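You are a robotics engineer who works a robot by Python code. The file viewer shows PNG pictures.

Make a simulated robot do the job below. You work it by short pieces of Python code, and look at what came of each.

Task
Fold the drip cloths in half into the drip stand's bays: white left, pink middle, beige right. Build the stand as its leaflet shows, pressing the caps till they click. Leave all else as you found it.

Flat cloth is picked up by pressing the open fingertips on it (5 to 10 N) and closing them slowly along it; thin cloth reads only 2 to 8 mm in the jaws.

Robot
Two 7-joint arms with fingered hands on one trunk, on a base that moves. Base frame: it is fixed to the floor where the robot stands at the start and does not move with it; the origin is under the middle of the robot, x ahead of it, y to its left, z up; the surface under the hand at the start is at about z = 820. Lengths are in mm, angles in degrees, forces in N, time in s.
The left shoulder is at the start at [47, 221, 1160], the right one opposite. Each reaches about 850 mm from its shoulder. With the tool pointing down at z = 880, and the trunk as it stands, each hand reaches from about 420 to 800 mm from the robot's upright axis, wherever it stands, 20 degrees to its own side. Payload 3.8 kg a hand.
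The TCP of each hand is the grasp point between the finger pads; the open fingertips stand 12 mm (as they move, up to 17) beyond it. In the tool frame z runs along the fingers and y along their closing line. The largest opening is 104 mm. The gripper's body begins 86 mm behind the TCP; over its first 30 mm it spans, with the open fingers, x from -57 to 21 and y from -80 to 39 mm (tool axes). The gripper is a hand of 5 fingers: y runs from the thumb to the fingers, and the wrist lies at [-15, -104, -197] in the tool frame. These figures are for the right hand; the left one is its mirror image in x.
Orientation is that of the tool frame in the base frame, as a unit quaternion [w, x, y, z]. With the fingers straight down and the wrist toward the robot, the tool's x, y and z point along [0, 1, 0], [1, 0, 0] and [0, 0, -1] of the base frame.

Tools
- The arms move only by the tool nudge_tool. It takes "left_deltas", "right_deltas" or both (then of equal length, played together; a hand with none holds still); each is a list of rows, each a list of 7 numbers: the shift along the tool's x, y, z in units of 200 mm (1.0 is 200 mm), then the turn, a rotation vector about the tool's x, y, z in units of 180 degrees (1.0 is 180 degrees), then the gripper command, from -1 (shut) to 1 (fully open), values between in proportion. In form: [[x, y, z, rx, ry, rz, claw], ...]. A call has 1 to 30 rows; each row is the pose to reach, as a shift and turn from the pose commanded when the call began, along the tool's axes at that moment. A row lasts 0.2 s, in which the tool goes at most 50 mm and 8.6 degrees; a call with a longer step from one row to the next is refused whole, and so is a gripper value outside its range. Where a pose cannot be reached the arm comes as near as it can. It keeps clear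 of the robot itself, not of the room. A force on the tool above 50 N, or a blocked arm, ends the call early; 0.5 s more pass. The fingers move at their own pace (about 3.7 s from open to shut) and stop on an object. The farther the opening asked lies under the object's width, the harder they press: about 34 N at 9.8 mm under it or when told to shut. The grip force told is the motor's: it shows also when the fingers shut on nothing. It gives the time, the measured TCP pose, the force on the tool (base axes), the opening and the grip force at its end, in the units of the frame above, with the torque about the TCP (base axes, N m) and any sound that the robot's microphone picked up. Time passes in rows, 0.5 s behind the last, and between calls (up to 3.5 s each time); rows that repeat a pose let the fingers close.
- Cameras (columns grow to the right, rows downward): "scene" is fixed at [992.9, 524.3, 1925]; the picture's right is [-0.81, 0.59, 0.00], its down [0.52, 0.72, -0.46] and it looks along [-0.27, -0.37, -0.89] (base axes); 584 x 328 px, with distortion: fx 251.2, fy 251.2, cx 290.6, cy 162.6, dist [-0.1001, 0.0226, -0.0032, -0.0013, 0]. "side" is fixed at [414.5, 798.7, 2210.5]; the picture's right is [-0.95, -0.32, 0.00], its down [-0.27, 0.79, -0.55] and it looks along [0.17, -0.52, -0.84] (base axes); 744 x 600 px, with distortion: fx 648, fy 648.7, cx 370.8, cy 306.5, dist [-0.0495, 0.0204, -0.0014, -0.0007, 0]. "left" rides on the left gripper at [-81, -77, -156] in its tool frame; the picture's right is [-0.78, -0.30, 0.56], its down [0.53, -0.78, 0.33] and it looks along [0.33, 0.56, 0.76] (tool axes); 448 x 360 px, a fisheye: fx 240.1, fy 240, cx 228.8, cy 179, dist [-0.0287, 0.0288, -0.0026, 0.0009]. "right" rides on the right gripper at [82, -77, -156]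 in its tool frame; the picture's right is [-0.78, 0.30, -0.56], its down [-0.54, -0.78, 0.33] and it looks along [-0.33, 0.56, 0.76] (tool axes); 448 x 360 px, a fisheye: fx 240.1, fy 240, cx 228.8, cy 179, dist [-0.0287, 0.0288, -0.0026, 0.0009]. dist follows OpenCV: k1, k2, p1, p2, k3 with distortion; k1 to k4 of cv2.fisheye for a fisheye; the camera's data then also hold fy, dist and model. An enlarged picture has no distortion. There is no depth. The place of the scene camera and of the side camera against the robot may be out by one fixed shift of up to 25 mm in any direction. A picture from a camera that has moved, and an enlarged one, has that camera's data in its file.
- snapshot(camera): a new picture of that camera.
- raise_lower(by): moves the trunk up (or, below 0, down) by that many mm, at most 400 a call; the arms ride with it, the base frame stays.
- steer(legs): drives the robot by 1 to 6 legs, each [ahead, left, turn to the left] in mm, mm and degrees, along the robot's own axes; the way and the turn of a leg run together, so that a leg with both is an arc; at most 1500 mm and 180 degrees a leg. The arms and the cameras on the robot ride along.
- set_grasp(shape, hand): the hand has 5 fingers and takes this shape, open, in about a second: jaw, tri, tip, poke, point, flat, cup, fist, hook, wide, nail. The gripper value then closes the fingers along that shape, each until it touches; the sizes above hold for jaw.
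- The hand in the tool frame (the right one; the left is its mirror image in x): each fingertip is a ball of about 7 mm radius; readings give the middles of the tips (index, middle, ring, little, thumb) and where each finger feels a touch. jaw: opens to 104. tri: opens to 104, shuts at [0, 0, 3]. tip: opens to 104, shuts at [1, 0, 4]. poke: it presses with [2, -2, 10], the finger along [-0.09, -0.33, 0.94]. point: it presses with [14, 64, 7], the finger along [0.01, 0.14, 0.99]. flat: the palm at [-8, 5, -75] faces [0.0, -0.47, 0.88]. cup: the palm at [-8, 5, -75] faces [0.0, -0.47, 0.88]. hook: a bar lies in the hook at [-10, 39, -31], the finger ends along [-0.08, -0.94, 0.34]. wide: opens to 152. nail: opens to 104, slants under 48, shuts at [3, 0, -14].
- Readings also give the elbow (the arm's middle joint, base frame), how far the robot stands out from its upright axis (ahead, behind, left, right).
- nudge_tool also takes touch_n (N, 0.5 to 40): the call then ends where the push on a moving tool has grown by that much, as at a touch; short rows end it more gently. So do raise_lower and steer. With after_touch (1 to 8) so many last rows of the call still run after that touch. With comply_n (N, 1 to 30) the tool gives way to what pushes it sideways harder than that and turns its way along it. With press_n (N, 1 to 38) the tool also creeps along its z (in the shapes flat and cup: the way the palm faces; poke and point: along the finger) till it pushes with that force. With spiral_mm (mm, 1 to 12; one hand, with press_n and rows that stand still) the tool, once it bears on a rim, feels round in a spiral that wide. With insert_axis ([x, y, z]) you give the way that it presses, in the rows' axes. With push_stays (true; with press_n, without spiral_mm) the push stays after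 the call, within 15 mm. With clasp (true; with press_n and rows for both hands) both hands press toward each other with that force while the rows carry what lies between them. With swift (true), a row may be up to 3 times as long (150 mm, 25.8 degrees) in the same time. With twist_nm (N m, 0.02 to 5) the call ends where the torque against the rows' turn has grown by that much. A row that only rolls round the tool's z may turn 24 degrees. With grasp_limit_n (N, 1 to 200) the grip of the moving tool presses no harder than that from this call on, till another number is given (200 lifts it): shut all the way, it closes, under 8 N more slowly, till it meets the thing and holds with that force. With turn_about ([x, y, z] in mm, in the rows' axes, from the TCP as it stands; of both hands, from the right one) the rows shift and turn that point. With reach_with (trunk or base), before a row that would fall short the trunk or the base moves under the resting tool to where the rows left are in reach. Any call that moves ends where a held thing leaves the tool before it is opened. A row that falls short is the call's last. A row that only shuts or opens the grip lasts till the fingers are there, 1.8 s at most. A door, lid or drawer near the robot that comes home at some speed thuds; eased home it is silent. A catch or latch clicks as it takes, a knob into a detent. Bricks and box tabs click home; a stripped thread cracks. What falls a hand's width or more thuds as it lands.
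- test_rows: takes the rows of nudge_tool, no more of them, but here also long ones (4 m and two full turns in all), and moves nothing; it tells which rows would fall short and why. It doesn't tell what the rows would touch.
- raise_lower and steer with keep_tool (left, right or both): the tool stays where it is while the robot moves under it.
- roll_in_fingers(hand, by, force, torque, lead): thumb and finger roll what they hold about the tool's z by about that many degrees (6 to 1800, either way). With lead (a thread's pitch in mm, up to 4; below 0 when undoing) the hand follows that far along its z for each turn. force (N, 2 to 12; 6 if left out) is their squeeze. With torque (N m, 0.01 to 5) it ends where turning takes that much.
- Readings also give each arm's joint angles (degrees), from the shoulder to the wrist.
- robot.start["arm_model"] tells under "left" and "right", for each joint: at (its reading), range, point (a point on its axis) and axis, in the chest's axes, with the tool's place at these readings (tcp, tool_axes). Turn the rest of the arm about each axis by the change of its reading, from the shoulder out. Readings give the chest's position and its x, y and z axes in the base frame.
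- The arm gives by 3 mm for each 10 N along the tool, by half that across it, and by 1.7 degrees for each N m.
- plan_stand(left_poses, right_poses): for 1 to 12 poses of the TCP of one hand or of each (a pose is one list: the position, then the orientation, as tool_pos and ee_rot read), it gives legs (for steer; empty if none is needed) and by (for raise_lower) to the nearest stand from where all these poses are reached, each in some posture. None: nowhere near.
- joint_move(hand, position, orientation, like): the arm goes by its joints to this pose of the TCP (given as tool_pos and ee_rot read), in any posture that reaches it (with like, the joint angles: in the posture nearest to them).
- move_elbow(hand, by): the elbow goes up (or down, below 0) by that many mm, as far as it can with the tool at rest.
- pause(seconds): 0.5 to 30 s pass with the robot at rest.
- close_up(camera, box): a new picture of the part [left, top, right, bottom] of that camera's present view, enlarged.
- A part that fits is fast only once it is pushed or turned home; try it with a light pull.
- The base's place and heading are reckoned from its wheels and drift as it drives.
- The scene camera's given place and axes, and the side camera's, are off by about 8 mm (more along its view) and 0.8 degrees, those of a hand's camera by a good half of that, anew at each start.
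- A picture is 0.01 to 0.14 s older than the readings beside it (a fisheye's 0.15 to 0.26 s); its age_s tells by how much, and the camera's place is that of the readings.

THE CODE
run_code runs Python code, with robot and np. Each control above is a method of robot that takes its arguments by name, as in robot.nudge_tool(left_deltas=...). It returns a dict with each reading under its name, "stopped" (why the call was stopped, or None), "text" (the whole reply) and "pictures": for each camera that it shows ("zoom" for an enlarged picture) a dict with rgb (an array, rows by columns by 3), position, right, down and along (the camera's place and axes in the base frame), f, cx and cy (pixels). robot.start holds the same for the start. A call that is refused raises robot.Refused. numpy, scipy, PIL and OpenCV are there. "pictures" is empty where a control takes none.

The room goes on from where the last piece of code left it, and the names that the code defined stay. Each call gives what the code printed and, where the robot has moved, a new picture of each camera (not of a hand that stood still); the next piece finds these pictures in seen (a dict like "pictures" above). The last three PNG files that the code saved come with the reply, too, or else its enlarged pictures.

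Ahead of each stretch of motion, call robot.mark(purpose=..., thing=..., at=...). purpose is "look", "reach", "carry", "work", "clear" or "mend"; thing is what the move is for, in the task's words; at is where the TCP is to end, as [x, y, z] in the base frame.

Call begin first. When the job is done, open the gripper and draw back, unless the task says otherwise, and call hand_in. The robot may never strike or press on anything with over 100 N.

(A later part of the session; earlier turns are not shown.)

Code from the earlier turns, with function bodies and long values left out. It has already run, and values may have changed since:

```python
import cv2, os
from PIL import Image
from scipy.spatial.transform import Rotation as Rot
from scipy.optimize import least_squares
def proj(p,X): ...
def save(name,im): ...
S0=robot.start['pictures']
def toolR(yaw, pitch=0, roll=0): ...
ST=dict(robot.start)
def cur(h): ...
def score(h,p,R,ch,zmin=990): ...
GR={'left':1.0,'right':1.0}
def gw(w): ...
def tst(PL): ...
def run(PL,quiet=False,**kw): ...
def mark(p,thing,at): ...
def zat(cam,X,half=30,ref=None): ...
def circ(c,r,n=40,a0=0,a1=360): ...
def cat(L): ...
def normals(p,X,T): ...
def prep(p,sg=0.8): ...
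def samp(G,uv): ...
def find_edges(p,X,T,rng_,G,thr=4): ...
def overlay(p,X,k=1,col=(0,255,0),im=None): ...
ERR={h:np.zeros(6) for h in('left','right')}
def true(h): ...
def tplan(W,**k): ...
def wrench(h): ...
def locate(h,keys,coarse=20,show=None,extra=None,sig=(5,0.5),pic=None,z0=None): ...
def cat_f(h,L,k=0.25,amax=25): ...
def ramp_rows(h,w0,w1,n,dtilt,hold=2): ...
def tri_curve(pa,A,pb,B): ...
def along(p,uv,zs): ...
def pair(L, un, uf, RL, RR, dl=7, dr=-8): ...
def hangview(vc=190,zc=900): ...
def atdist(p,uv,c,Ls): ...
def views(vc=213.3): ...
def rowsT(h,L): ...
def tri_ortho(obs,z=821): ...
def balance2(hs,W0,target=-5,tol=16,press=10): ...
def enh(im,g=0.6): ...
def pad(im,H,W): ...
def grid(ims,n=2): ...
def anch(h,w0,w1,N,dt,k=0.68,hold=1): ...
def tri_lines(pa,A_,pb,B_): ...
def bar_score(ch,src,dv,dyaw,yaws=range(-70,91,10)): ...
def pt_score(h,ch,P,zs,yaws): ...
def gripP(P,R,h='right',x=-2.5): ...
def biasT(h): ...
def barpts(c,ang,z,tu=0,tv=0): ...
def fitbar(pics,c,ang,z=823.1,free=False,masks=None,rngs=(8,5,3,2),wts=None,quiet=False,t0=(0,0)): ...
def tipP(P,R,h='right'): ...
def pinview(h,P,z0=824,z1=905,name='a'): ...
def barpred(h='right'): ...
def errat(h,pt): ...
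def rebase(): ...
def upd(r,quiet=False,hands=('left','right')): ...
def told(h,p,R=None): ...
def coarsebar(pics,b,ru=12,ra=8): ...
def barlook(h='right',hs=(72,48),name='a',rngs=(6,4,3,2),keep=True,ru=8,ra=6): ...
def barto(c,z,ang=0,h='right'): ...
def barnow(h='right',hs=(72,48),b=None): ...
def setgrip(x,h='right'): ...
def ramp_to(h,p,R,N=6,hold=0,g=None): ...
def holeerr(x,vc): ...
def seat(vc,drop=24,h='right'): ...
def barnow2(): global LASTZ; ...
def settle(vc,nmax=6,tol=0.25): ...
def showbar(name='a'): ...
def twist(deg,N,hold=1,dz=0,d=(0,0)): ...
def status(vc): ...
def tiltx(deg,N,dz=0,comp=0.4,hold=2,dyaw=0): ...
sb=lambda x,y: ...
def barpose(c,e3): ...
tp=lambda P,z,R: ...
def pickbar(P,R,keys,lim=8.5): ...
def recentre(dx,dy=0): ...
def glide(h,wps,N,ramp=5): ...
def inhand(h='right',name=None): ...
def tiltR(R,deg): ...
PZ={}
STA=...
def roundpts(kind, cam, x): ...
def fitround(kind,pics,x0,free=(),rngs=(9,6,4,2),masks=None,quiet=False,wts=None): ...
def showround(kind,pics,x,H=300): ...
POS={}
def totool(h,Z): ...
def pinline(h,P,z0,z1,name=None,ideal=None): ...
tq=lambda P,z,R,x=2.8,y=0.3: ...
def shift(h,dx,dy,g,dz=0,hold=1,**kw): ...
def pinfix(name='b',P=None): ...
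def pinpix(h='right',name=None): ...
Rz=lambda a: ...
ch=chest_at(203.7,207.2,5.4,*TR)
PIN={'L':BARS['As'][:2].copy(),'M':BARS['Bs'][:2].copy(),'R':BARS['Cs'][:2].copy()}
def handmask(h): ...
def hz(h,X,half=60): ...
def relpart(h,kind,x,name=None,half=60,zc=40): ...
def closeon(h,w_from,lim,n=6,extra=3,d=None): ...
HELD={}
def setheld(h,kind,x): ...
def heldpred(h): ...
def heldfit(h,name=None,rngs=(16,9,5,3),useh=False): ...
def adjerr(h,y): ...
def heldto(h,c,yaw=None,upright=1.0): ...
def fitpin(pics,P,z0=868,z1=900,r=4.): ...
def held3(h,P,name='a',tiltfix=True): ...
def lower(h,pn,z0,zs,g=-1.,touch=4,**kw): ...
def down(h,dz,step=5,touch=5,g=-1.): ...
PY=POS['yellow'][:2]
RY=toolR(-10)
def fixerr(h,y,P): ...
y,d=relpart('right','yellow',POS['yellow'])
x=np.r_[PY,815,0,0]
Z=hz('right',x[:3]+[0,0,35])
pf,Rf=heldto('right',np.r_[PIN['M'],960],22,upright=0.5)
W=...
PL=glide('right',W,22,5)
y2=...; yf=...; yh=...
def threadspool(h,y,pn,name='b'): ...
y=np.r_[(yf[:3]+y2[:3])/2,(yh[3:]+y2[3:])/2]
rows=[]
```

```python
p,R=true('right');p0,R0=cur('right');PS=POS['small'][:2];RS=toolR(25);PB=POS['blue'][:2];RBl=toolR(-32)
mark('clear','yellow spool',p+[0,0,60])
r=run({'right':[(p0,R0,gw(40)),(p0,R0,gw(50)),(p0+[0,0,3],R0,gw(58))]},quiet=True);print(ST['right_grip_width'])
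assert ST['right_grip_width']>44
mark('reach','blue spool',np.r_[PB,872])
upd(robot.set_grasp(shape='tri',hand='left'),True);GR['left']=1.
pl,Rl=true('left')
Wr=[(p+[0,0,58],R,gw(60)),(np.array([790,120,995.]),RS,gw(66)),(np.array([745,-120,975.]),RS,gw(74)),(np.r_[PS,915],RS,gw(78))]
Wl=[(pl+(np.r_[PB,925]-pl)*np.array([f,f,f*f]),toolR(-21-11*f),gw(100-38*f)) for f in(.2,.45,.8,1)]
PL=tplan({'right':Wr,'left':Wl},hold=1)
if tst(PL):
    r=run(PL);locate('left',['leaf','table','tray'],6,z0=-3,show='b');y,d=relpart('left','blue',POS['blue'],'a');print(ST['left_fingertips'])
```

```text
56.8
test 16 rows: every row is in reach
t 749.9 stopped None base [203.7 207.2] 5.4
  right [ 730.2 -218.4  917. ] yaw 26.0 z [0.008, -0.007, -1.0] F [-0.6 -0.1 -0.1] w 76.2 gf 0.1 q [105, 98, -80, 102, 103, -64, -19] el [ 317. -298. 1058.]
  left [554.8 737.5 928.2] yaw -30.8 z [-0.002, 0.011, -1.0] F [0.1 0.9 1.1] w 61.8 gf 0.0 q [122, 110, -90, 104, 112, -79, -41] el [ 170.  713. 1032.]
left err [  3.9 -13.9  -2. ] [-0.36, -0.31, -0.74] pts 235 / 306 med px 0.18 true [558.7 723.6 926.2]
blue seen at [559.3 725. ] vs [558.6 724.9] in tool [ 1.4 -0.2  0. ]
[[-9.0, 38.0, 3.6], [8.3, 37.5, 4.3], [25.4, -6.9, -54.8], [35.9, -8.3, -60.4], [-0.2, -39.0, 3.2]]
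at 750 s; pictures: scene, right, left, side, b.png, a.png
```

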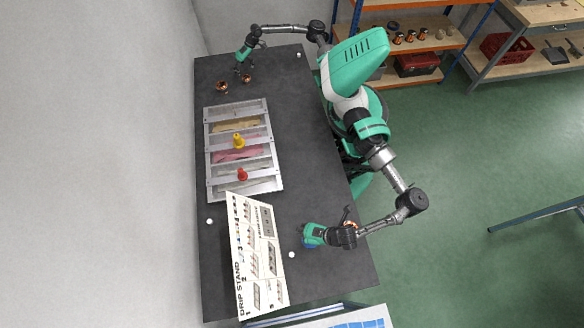

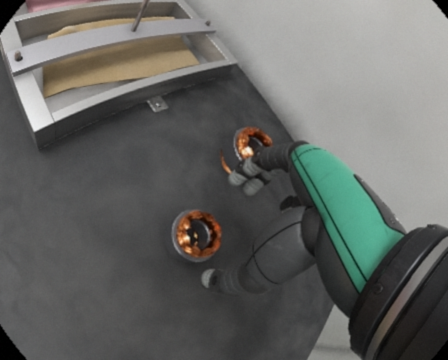

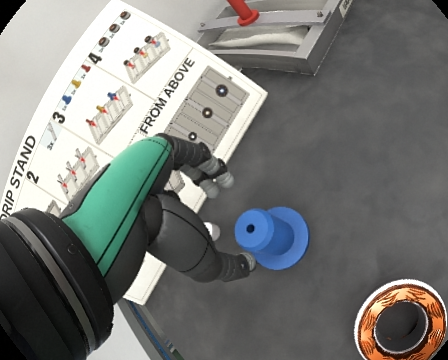

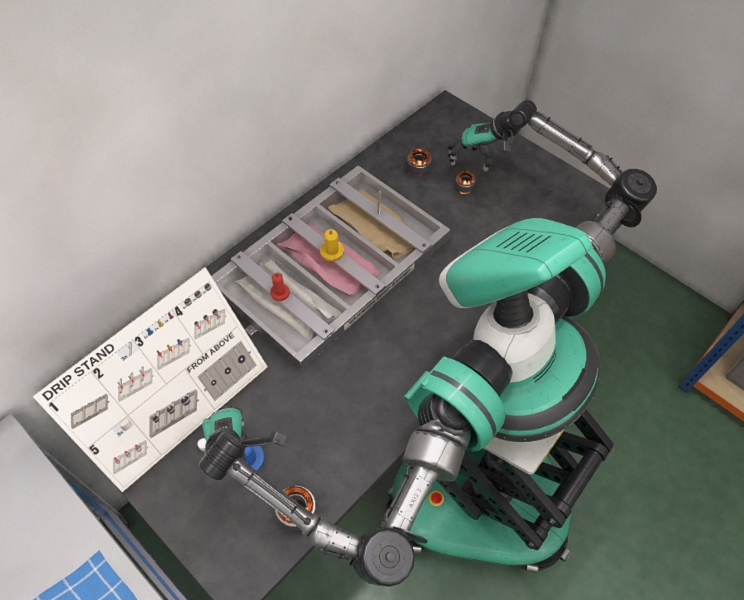

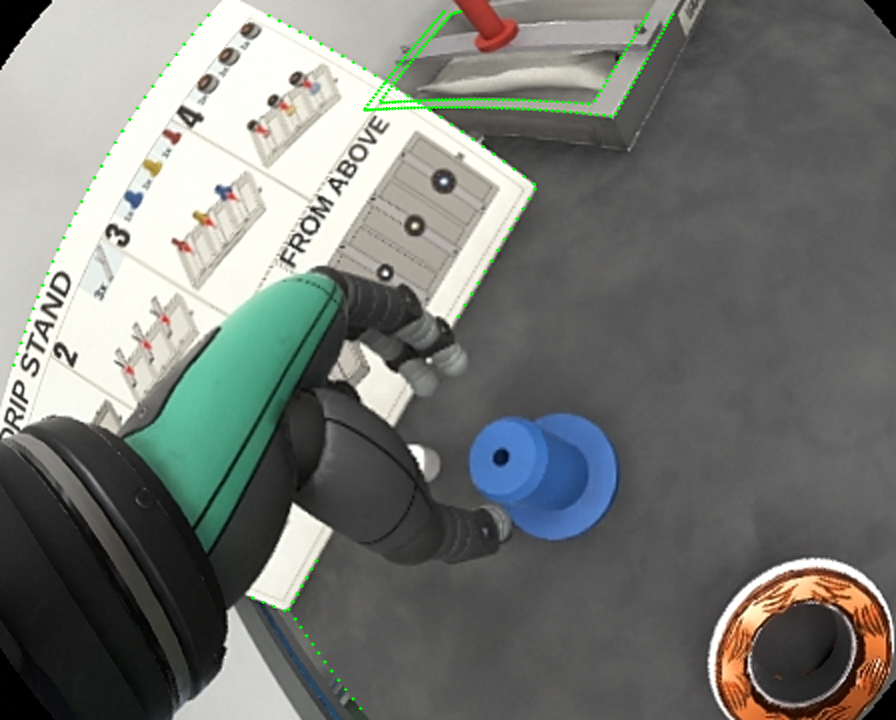

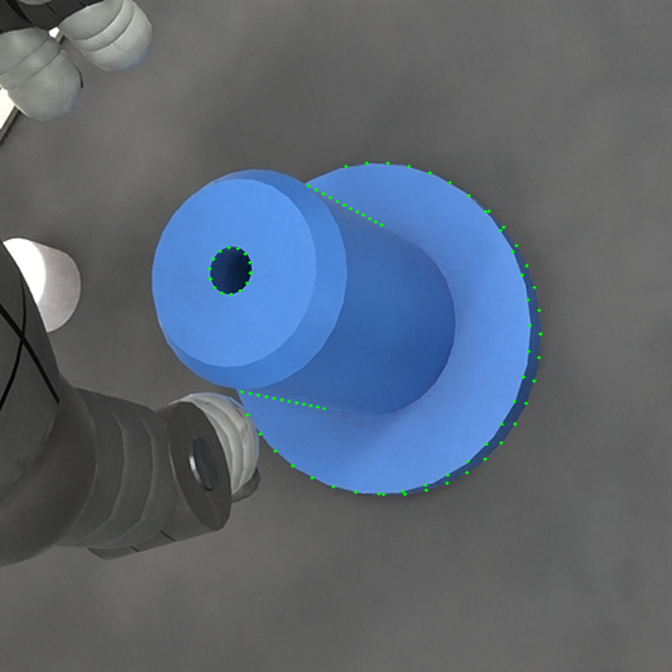

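```python
X=np.r_[PIN['R'],910];F=[zat('side',X,30,S0['side']),zat('scene',X,24,S0['scene'])];pn,_=fitpin(F,PIN['R'],870,940);PIN['R']=(PIN['R']+pn)/2;print(PIN['R'])
fixerr('left',y,PB)
r=run(tplan({'left':[(np.r_[PB,900],RBl,gw(60)),(np.r_[PB,872],RBl,gw(57))]},v=12,hold=1),quiet=True)
y,d=relpart('left','blue',POS['blue']);fixerr('left',y,PB)
assert np.hypot(*d[:2])<5
closeon('left',52,12,n=5,extra=2,d=(d[0]-0.3,d[1]-0.3))
assert 32<ST['left_grip_width']<46
x=np.r_[PB,815,0,0];Z=hz('left',x[:3]+[0,0,35],70);y=fitround('blue',[Z],x,free=('t',),rngs=(16,9,5,3,2));setheld('left','blue',y)
mark('carry','blue spool to the right pin',np.r_[PIN['R'],922])
pf,Rf=heldto('left',np.r_[PIN['R'],962],-42,upright=0.3)
W=[(np.r_[PB+[0,-3],900],RBl,-1.),(np.array([575,640,960.]),toolR(-34),-1.),(np.array([650,410,1012.]),toolR(-37),-1.),(np.array([738,190,1028.]),Rf,-1.),(np.array([788,72,1027.]),Rf,-1.),(pf,Rf,-1.)]
PL=glide('left',W,26,5);PL['left']+=[PL['left'][-1]]
if tst(PL):
    r=run(PL);locate('left',['tray','bars'],10,z0=-2.,show='b');yh,yf,y2,pn=held3('left',PIN['R'])
```

```text
pin [804.8  32.4] [25, 26] 0.27
[804.6  32.8]
blue seen at [557.6 724.2] vs [558.6 724.9] in tool [-0.9 -0.9  0. ]
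t 753.7 stopped None base [203.7 207.2] 5.4
  left [553.6 737.8 873.9] yaw -31.4 z [-0.004, 0.002, -1.0] F [-0.   0.5  0.7] w 36.3 gf 11.9 q [120, 112, -98, 105, 112, -72, -46] el [ 161.  710. 1027.]
  >> left_touch: [[-6.2, 20.4, 4.0], [5.8, 21.8, 3.2], -, -, [-0.5, -20.1, 3.0]]
[[-9.0, 25.4, 4.1], [8.6, 24.7, 3.1], [24.9, -5.9, -64.8], [36.6, -5.8, -70.0], [-0.1, -25.2, 2.1]]
blue [559.53, 725.14, 815.0, 0.14, 0.2] n [67] med 0.18
held: bottom in tool [ 1.5  0.8 56.9] axis [-0.005, 0.007, -1.0]
test 27 rows: every row is in reach
t 759.3 stopped None base [203.6 207.2] 5.4
  left [ 805.5   47.1 1017.8] yaw -41.5 z [-0.009, 0.008, -1.0] F [-0.4  0.7 -0.5] w 35.0 gf 11.7 q [124, -11, -88, 48, 97, -66, 15] el [ 535.  376. 1147.]
  >> left_touch: [[-6.1, 21.6, 4.1], [5.8, 21.0, 4.6], -, -, [-1.0, -20.6, 3.0]]
left err [ -7.4 -16.7  -0.1] [-0.26, 0.07, -0.66] pts 434 / 514 med px 0.16 true [ 798.1   30.4 1017.7]
blue [799.25, 31.6, 960.77, -0.18, 1.42] n [62] med 0.22
blue [798.98, 29.72, 960.37, -0.18, 1.42] n [50, 66] med 0.33
blue [798.9, 29.6, 960.35, -0.03, 1.23] n [51, 66] med 0.32
pin [804.2  34.5] [27, 26] 0.65
at 759 s; pictures: scene, left, side, b.png, a.png
```

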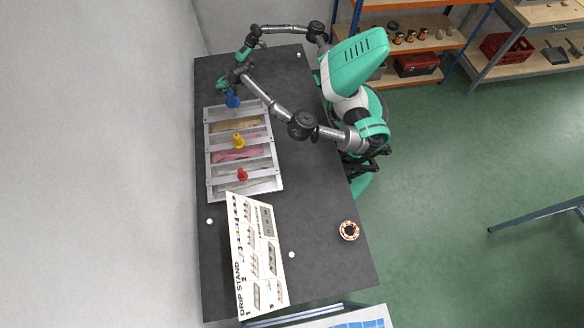

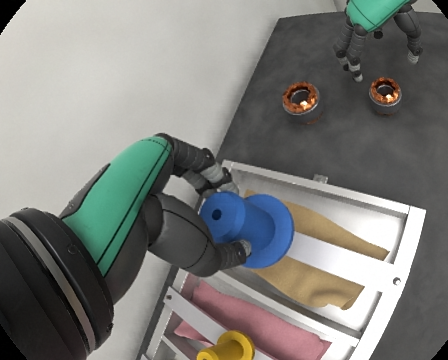

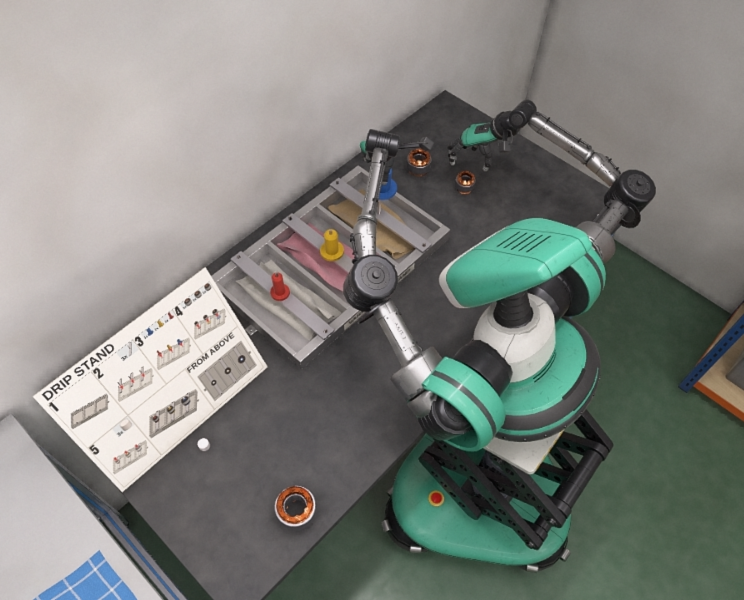

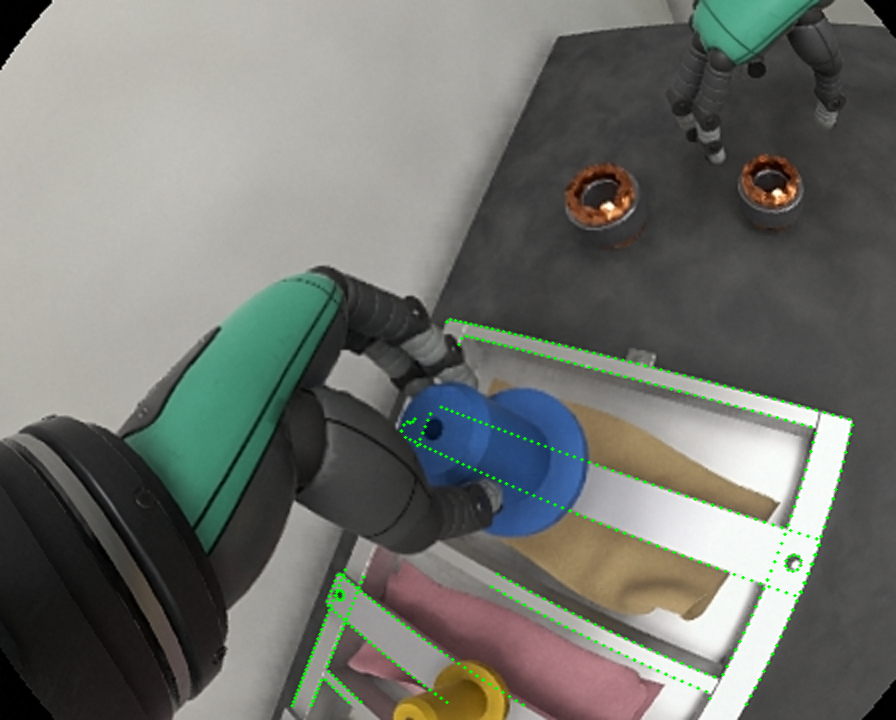

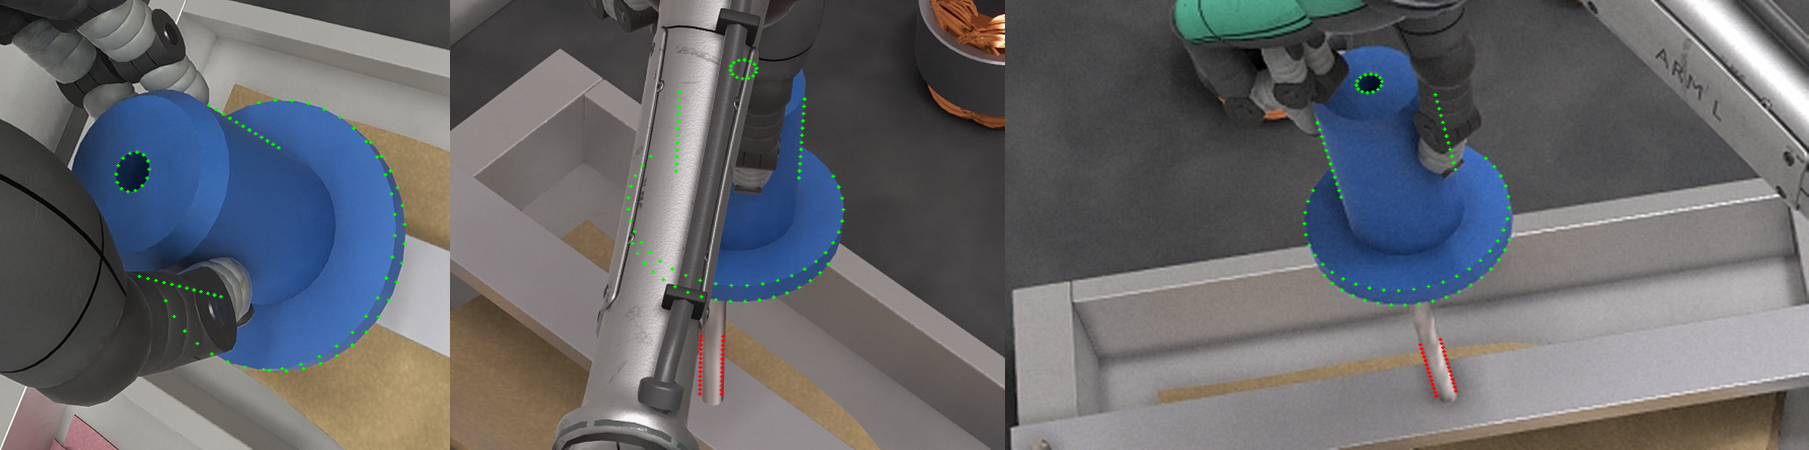

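```python
y=np.r_[(yf[:3]+y2[:3])/2,(yh[3:]+y2[3:])/2];print(threadspool('left',y,PIN['R']))
```

```text
held: bottom in tool [ 2.5  1.  57.3] axis [-0.022, 0.004, -1.0]
blue [804.77, 33.13, 955.0, 0.0, 0.05] n [47, 65] med 0.34
  pred [804.7, 32.9, 954.9, 0.0, -0.0]
off [0.1 0.4]
held: bottom in tool [ 2.5  1.  57.3] axis [-0.023, 0.005, -1.0]
None dF [ 0.4 -0.9 -1. ] bottom [804.4  33.  921.4  -0.1  -0.1]
blue [805.02, 32.7, 920.63, -0.08, 0.12] n [53, 67] med 0.24
  pred [804.4, 33.0, 921.4, -0.1, -0.1]
None dF [-0.7 -1.1  2.1] dz -56.1 w 34.4
blue [805.37, 32.9, 864.38, 0.06, -0.05] n [51, 65] med 0.26
  pred [804.2, 32.8, 865.3, -0.1, -0.1]
True
at 766 s; pictures: scene, left, side, b.png
```

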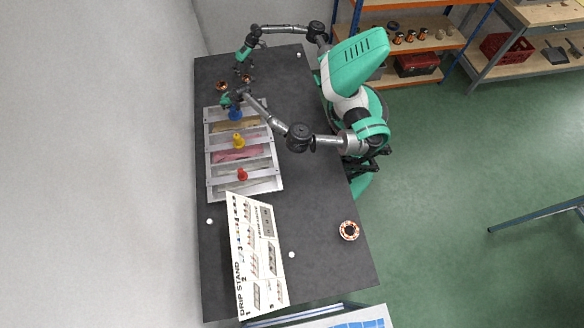

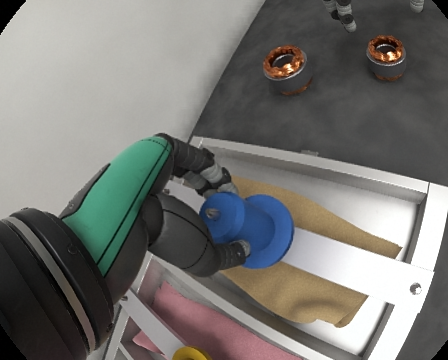

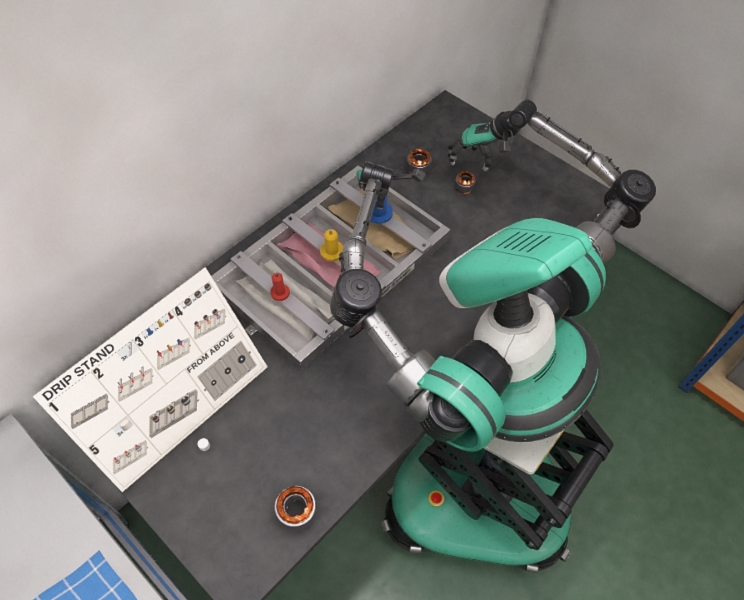

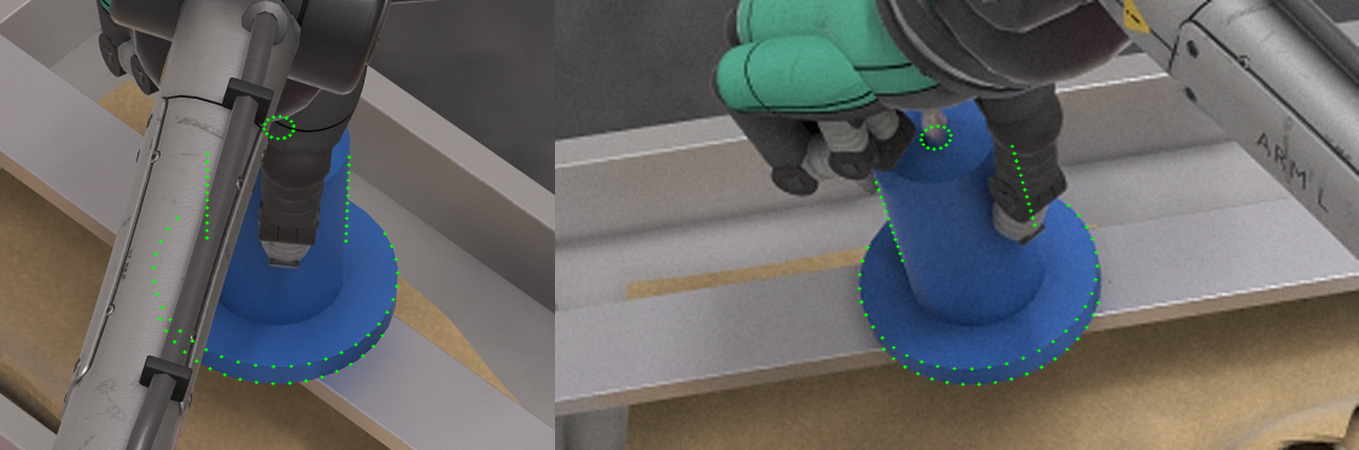

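```python
X=np.array([392,728,850.]);PZ['large']=(zat('side',X,34,S0['side']),zat('scene',X,22,S0['scene']))
def fitrim(pics,c,r,z,rngs=(14,8,4,2)):
    x=np.array([c[0],c[1],z,r],float);x0=x.copy()
    def pts(p,x):
        az=np.degrees(np.arctan2(*(p['position'][:2]-x[:2])[::-1]));return circ(x[:3],x[3],50,az-120,az+120)
    for rg in rngs:
        O=[(p,*find_edges(p,*pts(p,x),rg,prep(p,1.0),5)[:3]) for p in pics]
        ff=lambda y:np.concatenate([((proj(p,pts(p,y)[0][ok])-f[ok])*nn[ok]).sum(1) for p,f,nn,ok in O])
        x=least_squares(lambda y:np.r_[ff(y),(y-x0)*0.1],x,loss='soft_l1').x
    print(x.round(2),np.median(np.abs(ff(x))).round(2));return x,[pts(p,x)[0] for p in pics]
x,pp=fitrim(PZ['large'],(392,728),42,860,(8,5,3));save('a',np.hstack([overlay(p,q,600/p['rgb'].shape[0])[:600] for p,q in zip(PZ['large'],pp)]))
locate('right',['tray','bars'],5,z0=-2);y,d=relpart('right','small',POS['small'],'b',zc=25,half=45)
```

```text
[392.6 728.9 860.4  41.5] 0.66
right err [-12.6 -21.3  -0.6] [0.06, -0.09, -1.26] pts 328 / 376 med px 0.21 true [ 717.6 -239.8  916.9]
small seen at [ 720.2 -240.2] vs [ 719.4 -238.8] in tool [-1.5  2.2  0. ]
at 766 s; pictures: a.png, b.png
```

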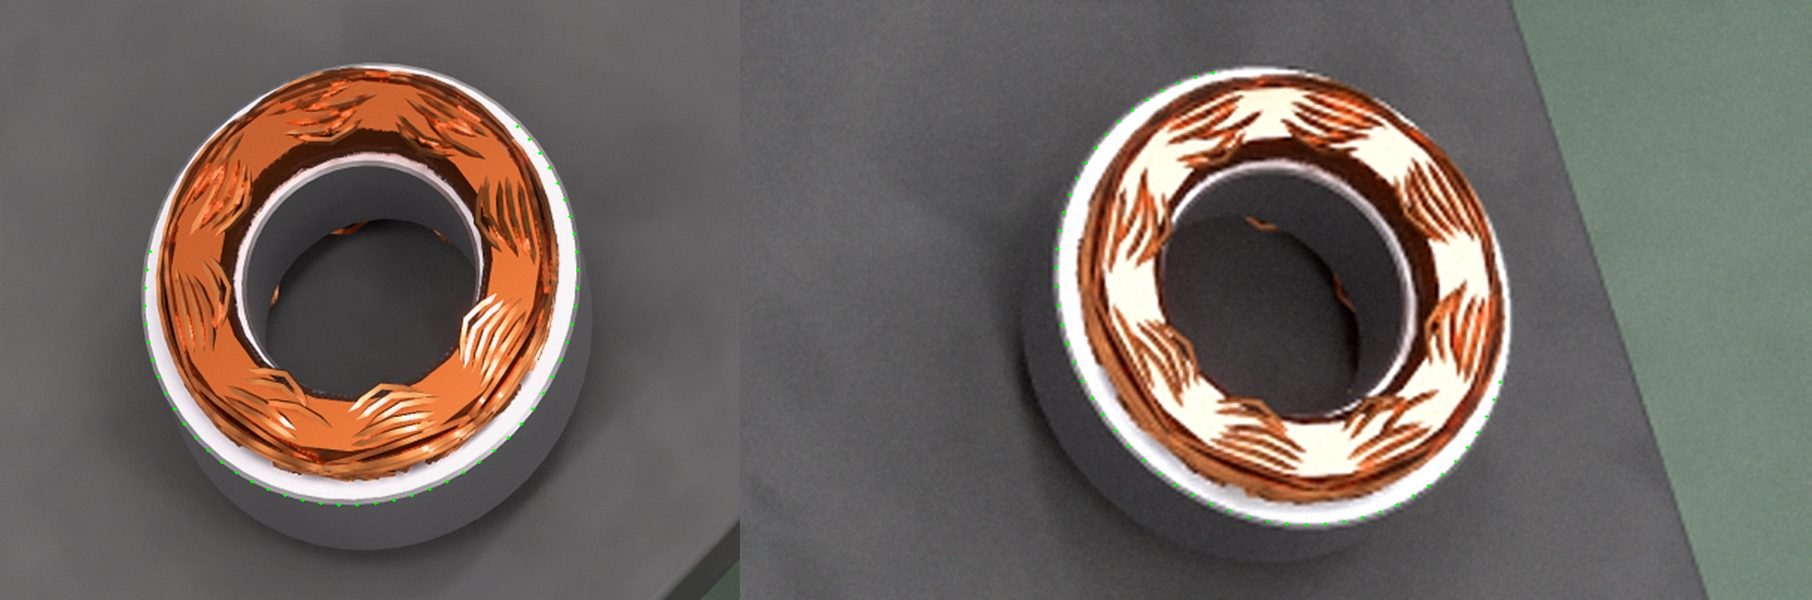

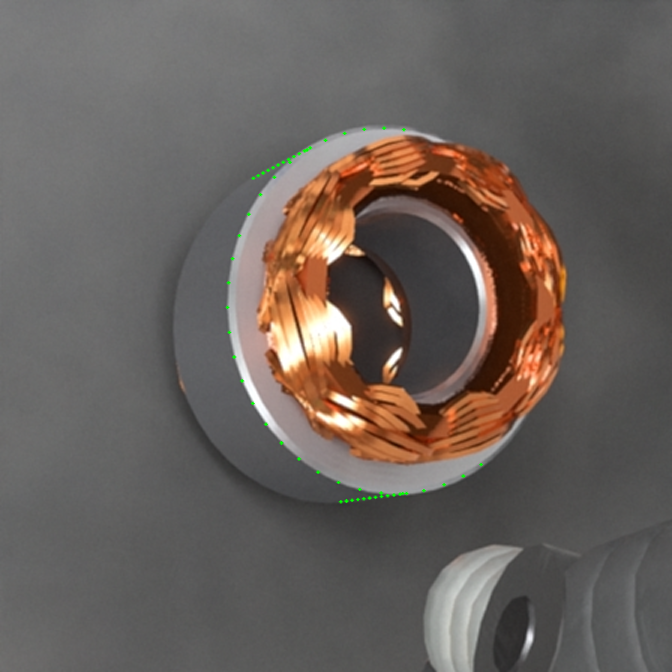

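```python
POS['large']=np.array([392.4,728.6,815,0,0]);PLg=POS['large'][:2];RL=toolR(-25);fixerr('right',y,PS)
p,R=true('left');p0,R0=cur('left')
mark('clear','blue spool',p+[0,0,60])
r=run({'left':[(p0,R0,gw(47)),(p0,R0,gw(57)),(p0+[0,0,3],R0,gw(65))]},quiet=True);print(ST['left_grip_width'])
assert ST['left_grip_width']>50
mark('reach','small stator',np.r_[PS,842])
Wl=[(p+[0,0,58],R,gw(68)),(np.array([765,130,1000.]),toolR(-40),gw(76)),(np.array([640,400,1000.]),toolR(-34),gw(90)),(np.array([470,650,960.]),toolR(-27),1.),(np.r_[PLg,925],RL,1.)]
PLl=tplan({'left':Wl},hold=1);n=len(PLl['left'])
Lr=glide('right',[(np.r_[PS,885],RS,gw(76)),(np.r_[PS,842],RS,gw(73))],10,3)['right'];Lr=[(*cur('right'),GR['right'])]*(n-12)+Lr+[Lr[-1]]*2
PL={'left':PLl['left'],'right':Lr}
if tst(PL):
    r=run(PL);locate('right',['tray','bars'],3,z0=-1.5);y,d=relpart('right','small',POS['small'],'a',zc=25,half=55);print(ST['right_fingertips'])
```

```text
65.2
test 25 rows: every row is in reach
t 773.1 stopped None base [203.7 207.2] 5.4
  left [390.2 741.8 923.6] yaw -24.1 z [0.003, 0.003, -1.0] F [ 0.6 -0.5 -0.2] w 97.8 gf 0.1 q [133, 139, -86, 118, 110, -95, -44] el [ 65. 632. 962.]
  right [ 732.7 -219.1  842.6] yaw 26.0 z [-0.0, -0.006, -1.0] F [-0.3  0.2 -0.3] w 73.0 gf 0.0 q [105, 98, -93, 102, 102, -53, -22] el [ 317. -298. 1054.]
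right err [-12.8 -22.3  -0.2] [0.07, -0.2, -1.31] pts 123 / 144 med px 0.21 true [ 719.9 -241.4  842.4]
small seen at [ 720.2 -240.6] vs [ 719.4 -238.8] in tool [ 0.6  0.6 -0. ]
[[9.1, 43.7, 3.7], [-9.8, 44.1, 4.4], [-25.1, -7.3, -56.5], [-37.3, -9.5, -61.8], [-0.2, -45.2, 2.7]]
at 775 s; pictures: scene, right, left, side, a.png
```

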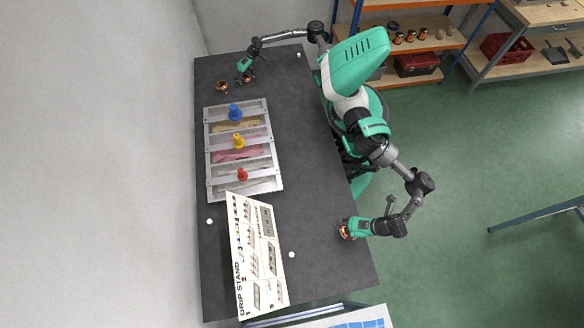

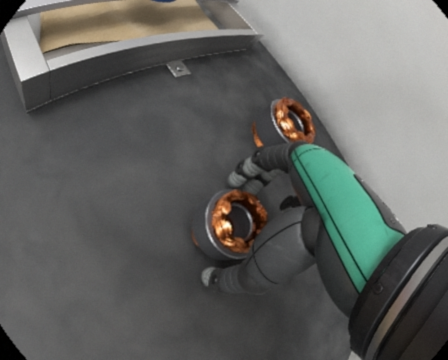

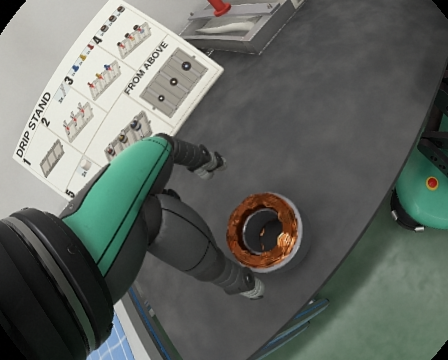

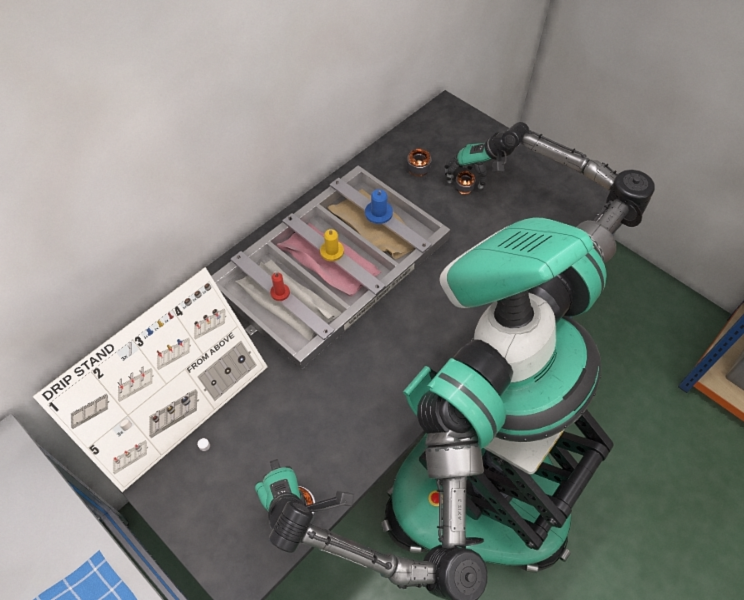

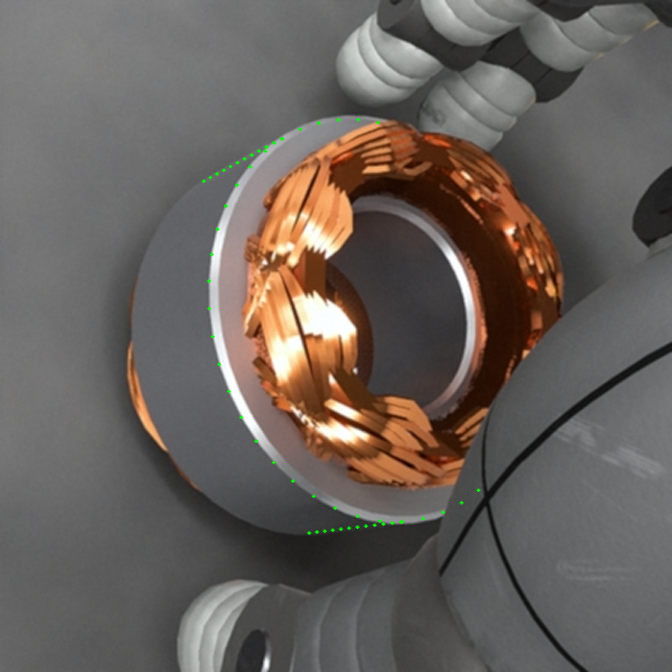

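```python
_rp0=roundpts
def roundpts(kind,cam,x):
    X,T=_rp0(kind,cam,x)
    if kind in STA:
        g=STA[kind];R=Rot.from_euler('YX',x[3:5],degrees=True).as_matrix();c=R.T@(np.asarray(cam)-x[:3]);az=np.degrees(np.arctan2(c[1],c[0]))
        X2,T2=cat([circ((0,0,g['z0']),g['ro'],20,az-72,az+78),circ((0,0,g['z1']-0.5),g['ri'],14,az+180-55,az+180+62)]);X=np.vstack([X,X2@R.T+x[:3]]);T=np.vstack([T,T2@R.T])
    return X,T
def calib(kind,Z,x):
    g=STA[kind];G=prep(Z,1.0);az=np.degrees(np.arctan2(*(Z['position'][:2]-x[:2])[::-1]))
    def sc(X,T):
        uv,nn=normals(Z,X,T);return np.minimum(np.sqrt(((samp(G,uv+nn)-samp(G,uv-nn))**2).mean(1)),12).mean()
    a=[(round(sc(*circ((x[0],x[1],x[2]+z),g['ro'],30,az-72,az+72)),1),round(z,2)) for z in np.arange(3,18,0.25)]
    b=[(round(sc(*circ((x[0],x[1],x[2]+g['z1']-0.5),r,30,az+125,az+235)),1),round(r,2)) for r in np.arange(g['ri']-2,g['ri']+1.5,0.1)]
    print(sorted(a)[::-1][:4],sorted(b)[::-1][:8])
Z=hz('right',np.r_[PS,840],55);calib('small',Z,y);save('a',overlay(Z,roundpts('small',Z['position'],y)[0],1.5))
fixerr('right',y,PS);w0=wrench('right');closeon('right',66,25,n=6,extra=3,d=(d[0]+0.3,d[1]))
setheld('right','small',np.r_[PS,815,0,0]);p,R=true('right')
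mark('carry','small stator to the red spool',np.r_[PIN['L'],900])
r=run(glide('right',[(p+[0,0,18],R,-1.)],4,2),quiet=True);print(r['stopped'],(wrench('right')-w0).round(2),ST['right_grip_width'],ST['right_gripper_force'],ST['right_touch']);y=heldfit('right','b',rngs=(8,5,3))
```

```text
[(np.float32(10.5), np.float64(12.25)), (np.float32(10.4), np.float64(12.5)), (np.float32(10.4), np.float64(12.0)), (np.float32(10.1), np.float64(12.75))] [(np.float32(12.0), np.float64(15.2)), (np.float32(12.0), np.float64(15.1)), (np.float32(12.0), np.float64(15.0)), (np.float32(12.0), np.float64(14.9)), (np.float32(12.0), np.float64(14.8)), (np.float32(12.0), np.float64(14.7)), (np.float32(12.0), np.float64(14.6)), (np.float32(11.9), np.float64(15.3))]
t 780.9 stopped None base [203.7 207.2] 5.4
  right [ 732.7 -218.6  842.2] yaw 26.0 z [-0.003, -0.008, -1.0] F [-1.  -1.4 -0.3] w 43.3 gf 24.8 q [105, 98, -93, 102, 102, -53, -22] el [ 318. -298. 1054.]
  >> right_touch: [[8.1, 28.6, 4.3], [-6.9, 27.7, 2.5], -, -, [1.1, -26.0, 3.1]]
[[8.9, 31.5, 4.0], [-9.4, 32.2, 3.8], [-25.2, -4.8, -65.1], [-36.9, -5.2, -70.5], [0.3, -30.4, 3.0]]
held: bottom in tool [ 0.4  0.4 27. ] axis [-0.006, -0.002, -1.0]
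None [-0.   0.3 -4.3 -0.   0.  -0. ] 43.3 25.1 [[8.2, 27.7, 4.2], [-7.0, 28.8, 4.2], None, None, [1.4, -25.1, 3.4]]
small [720.34, -238.2, 831.98, 1.09, -0.08] n [73, 68] med 0.88
  pred [719.9, -238.5, 833.4, -0.1, 0.1]
at 784 s; pictures: scene, right, side, a.png, b.png
```

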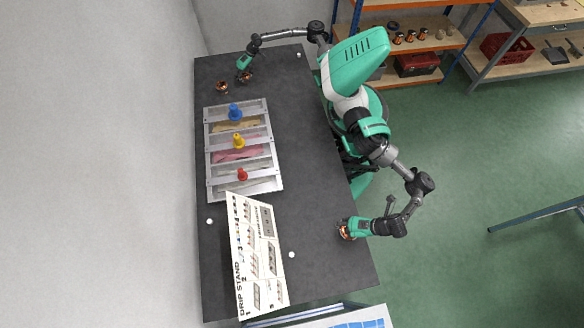

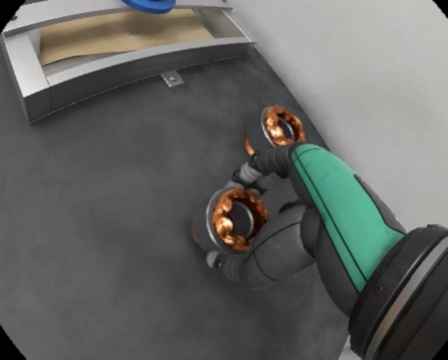

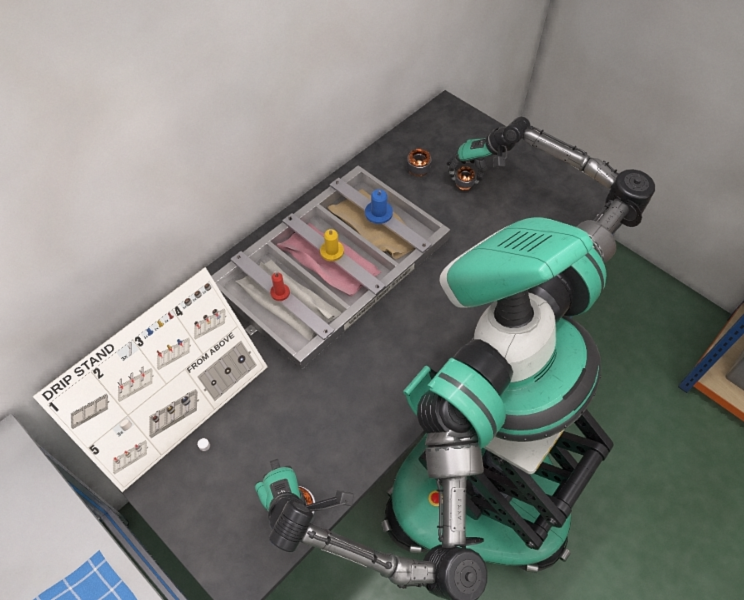

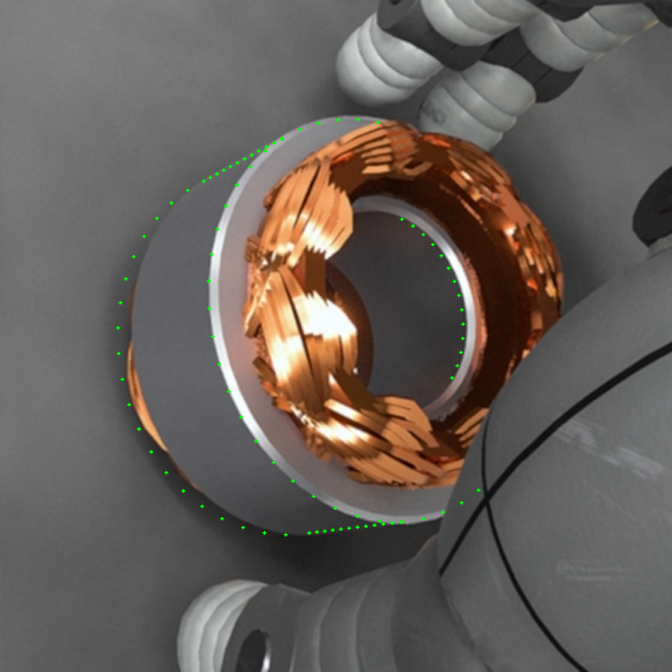

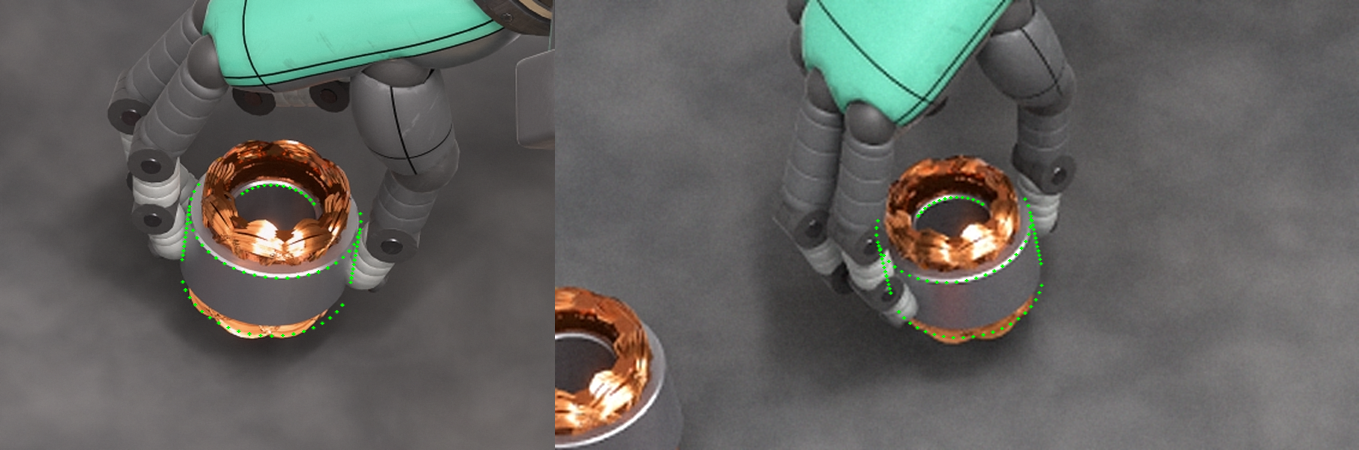

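```python
STA['small'].update(z0=12.25,ri=15.0);y=heldfit('right',None,rngs=(8,5,3));adjerr('right',np.r_[y[:3],y[3:]*0.5])
pf,Rf=heldto('right',np.r_[PIN['L'],960],40,upright=0.5)
W=[(np.array([721,-225,895.]),RS,-1.),(np.array([728,-150,955.]),toolR(30),-1.),(np.array([742,-30,990.]),toolR(35),-1.),(np.array([765,200,997.]),Rf,-1.),(np.array([795,350,996.]),Rf,-1.),(pf,Rf,-1.)]
PL=glide('right',W,26,6);PL['right']+=[PL['right'][-1]]
def stat3(h,name='a'):
    k=HELD[h]['kind'];x=heldpred(h);Z=hz(h,x[:3]+[0,0,28],75);yh=fitround(k,[Z],x,free=('t',),rngs=(14,8,5,3,2))
    F=[z for z in (zat('side',x[:3],42,S0['side']),zat('scene',x[:3],34,S0['scene'])) if z is not None]
    yf=fitround(k,F,yh,free=('z',),rngs=(12,8,4,2));y2=fitround(k,F,yf,free=('z','t'),rngs=(4,2));print('  pred',x.round(1).tolist())
    save(name,np.hstack([i[:450] for i in showround(k,[Z],yh,450)+showround(k,F,y2,450)]));return yh,yf,y2
if tst(PL):
    r=run(PL);locate('right',['tray','bars'],8,z0=-2.);yh,yf,y2=stat3('right')
```

```text
small [718.97, -236.36, 834.03, 1.44, -0.04] n [81, 76] med 0.92
  pred [719.9, -238.5, 833.4, -0.1, 0.1]
held: bottom in tool [ 0.5  0.  26.4] axis [-0.011, 0.012, -1.0]
test 27 rows: every row is in reach
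t 792.4 stopped None base [203.7 207.2] 5.4
  right [801.7 413.6 987.4] yaw 41.5 z [0.006, 0.001, -1.0] F [-1.5  0.4 -4.7] w 43.3 gf 25.1 q [118, 1, -86, 62, 83, -66, 28] el [ 583.   44. 1124.]
  >> right_touch: [[7.8, 28.5, 4.0], [-7.2, 28.2, 4.4], -, -, [1.9, -25.9, 2.8]]
right err [  2.3 -21.1  -1.5] [0.43, 0.46, -1.01] pts 425 / 486 med px 0.27 true [803.9 392.5 985.9]
small [806.35, 395.73, 959.51, -0.1, 2.63] n [58] med 0.51
small [810.43, 391.19, 951.34, -0.1, 2.63] n [64, 46] med 0.66
small [810.75, 391.0, 950.9, -0.21, 2.67] n [65, 45] med 0.76
  pred [803.6, 393.1, 959.5, 1.0, 0.5]
at 795 s; pictures: scene, right, side, a.png
```

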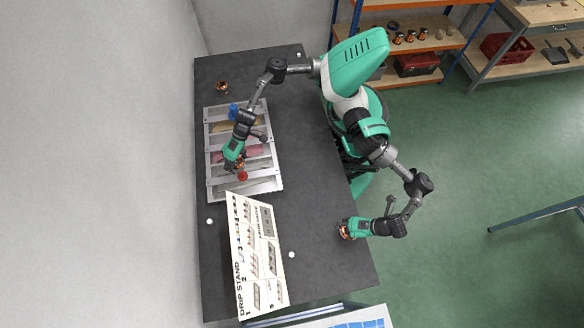

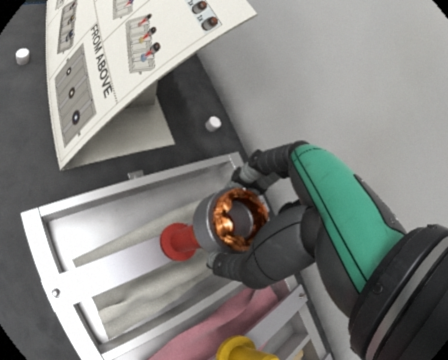

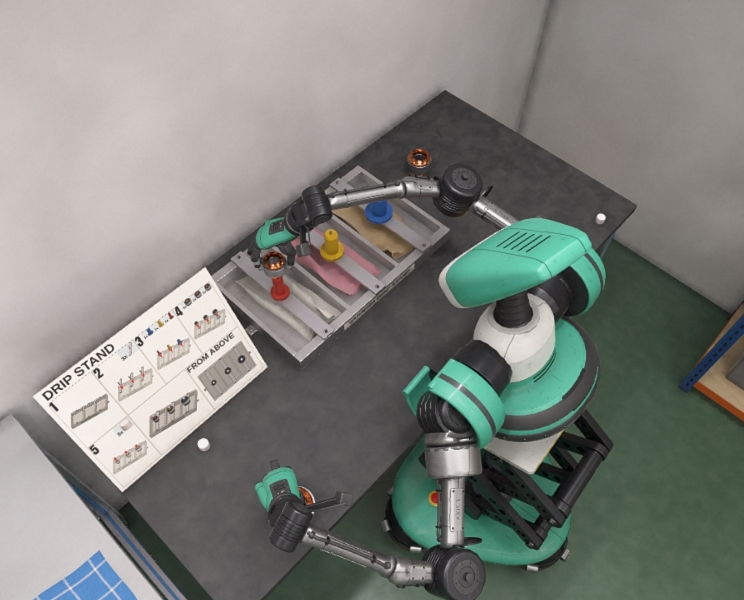

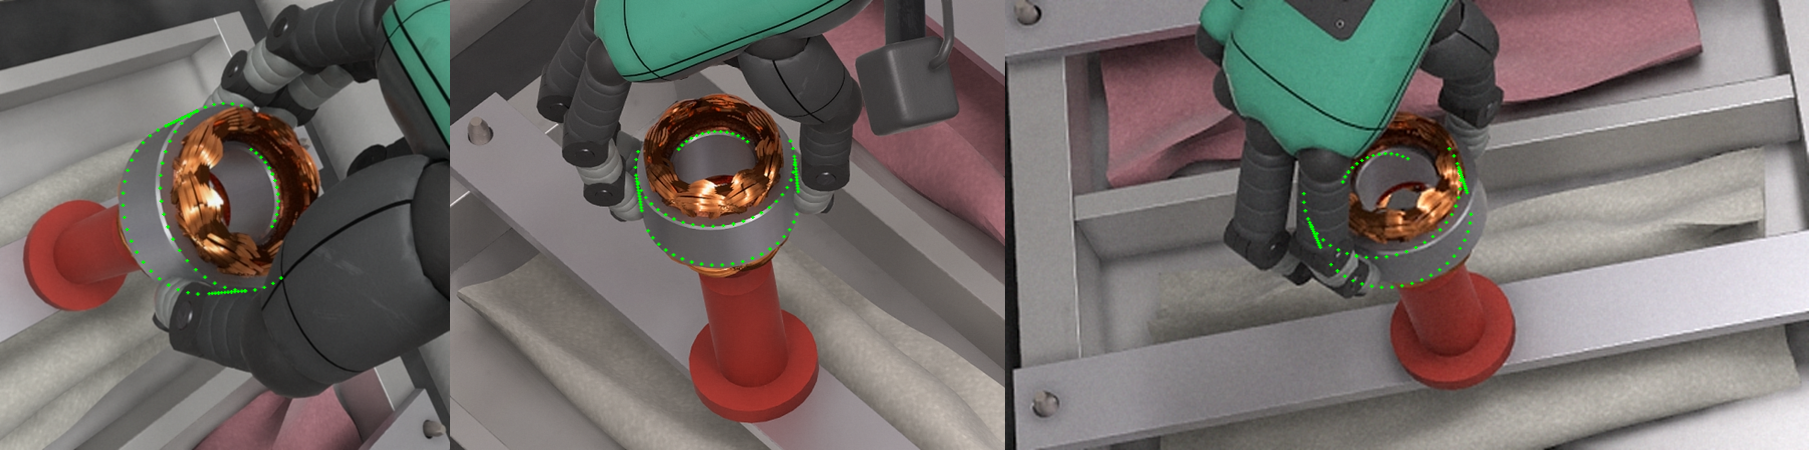

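```python
def coarseround(kind,pics,x,ru=5,rz=3,step=1.0):
    best=None;Gs=[prep(p,1.2) for p in pics]
    for dz in np.arange(-rz,rz+.1,1.0):
      for du in np.arange(-ru,ru+.1,step):
        for dv in np.arange(-ru,ru+.1,step):
            y=x+[du,dv,dz,0,0];s=0
            for p,G in zip(pics,Gs):
                X,T=roundpts(kind,p['position'],y);uv,nn=normals(p,X,T);s+=np.minimum(np.sqrt(((samp(G,uv+1.5*nn)-samp(G,uv-1.5*nn))**2).mean(1)),10).sum()
            if best is None or s>best[0]: best=(s,y)
    return best[1]
def stat3(h,name='a'):
    k=HELD[h]['kind'];x=heldpred(h);Z=hz(h,x[:3]+[0,0,28],65);yh=coarseround(k,[Z],x,3,0,0.5);yh=fitround(k,[Z],yh,free=('t',),rngs=(3,2))
    F=[z for z in (zat('side',x[:3]+[0,0,15],30,S0['side']),zat('scene',x[:3]+[0,0,15],24,S0['scene'])) if z is not None]
    yf=coarseround(k,F,np.r_[x[:3],yh[3:]]);yf=fitround(k,F,yf,free=('z',),rngs=(4,2));y2=fitround(k,F,yf,free=('z','t'),rngs=(3,2));print('  pred',x.round(1).tolist())
    save(name,np.hstack([i[:500] for i in showround(k,[Z],yh,500)+showround(k,F,y2,500)]));return yh,yf,y2
yh,yf,y2=stat3('right')
```

```text
small [803.53, 394.62, 959.51, 2.75, -0.38] n [65] med 0.46
small [802.3, 394.18, 961.17, 2.75, -0.38] n [68, 59] med 1.19
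small [802.92, 394.68, 961.71, 1.17, 0.19] n [67, 59] med 0.8
  pred [803.6, 393.1, 959.5, 1.0, 0.5]
at 799 s; pictures: none, as the robot has not moved
```

```python
im=np.array(Image.open('a.png'));print(im.shape);save('a',im[:,:1120]);save('b',im[:,1120:])
_save0=save
def save(name,im):
    if im.shape[1]>1900: k=1900/im.shape[1];im=cv2.resize(im,None,fx=k,fy=k,interpolation=cv2.INTER_AREA)
    _save0(name,im)
```

```text
(500, 2010, 3)
at 799 s; pictures: a.png, b.png
```

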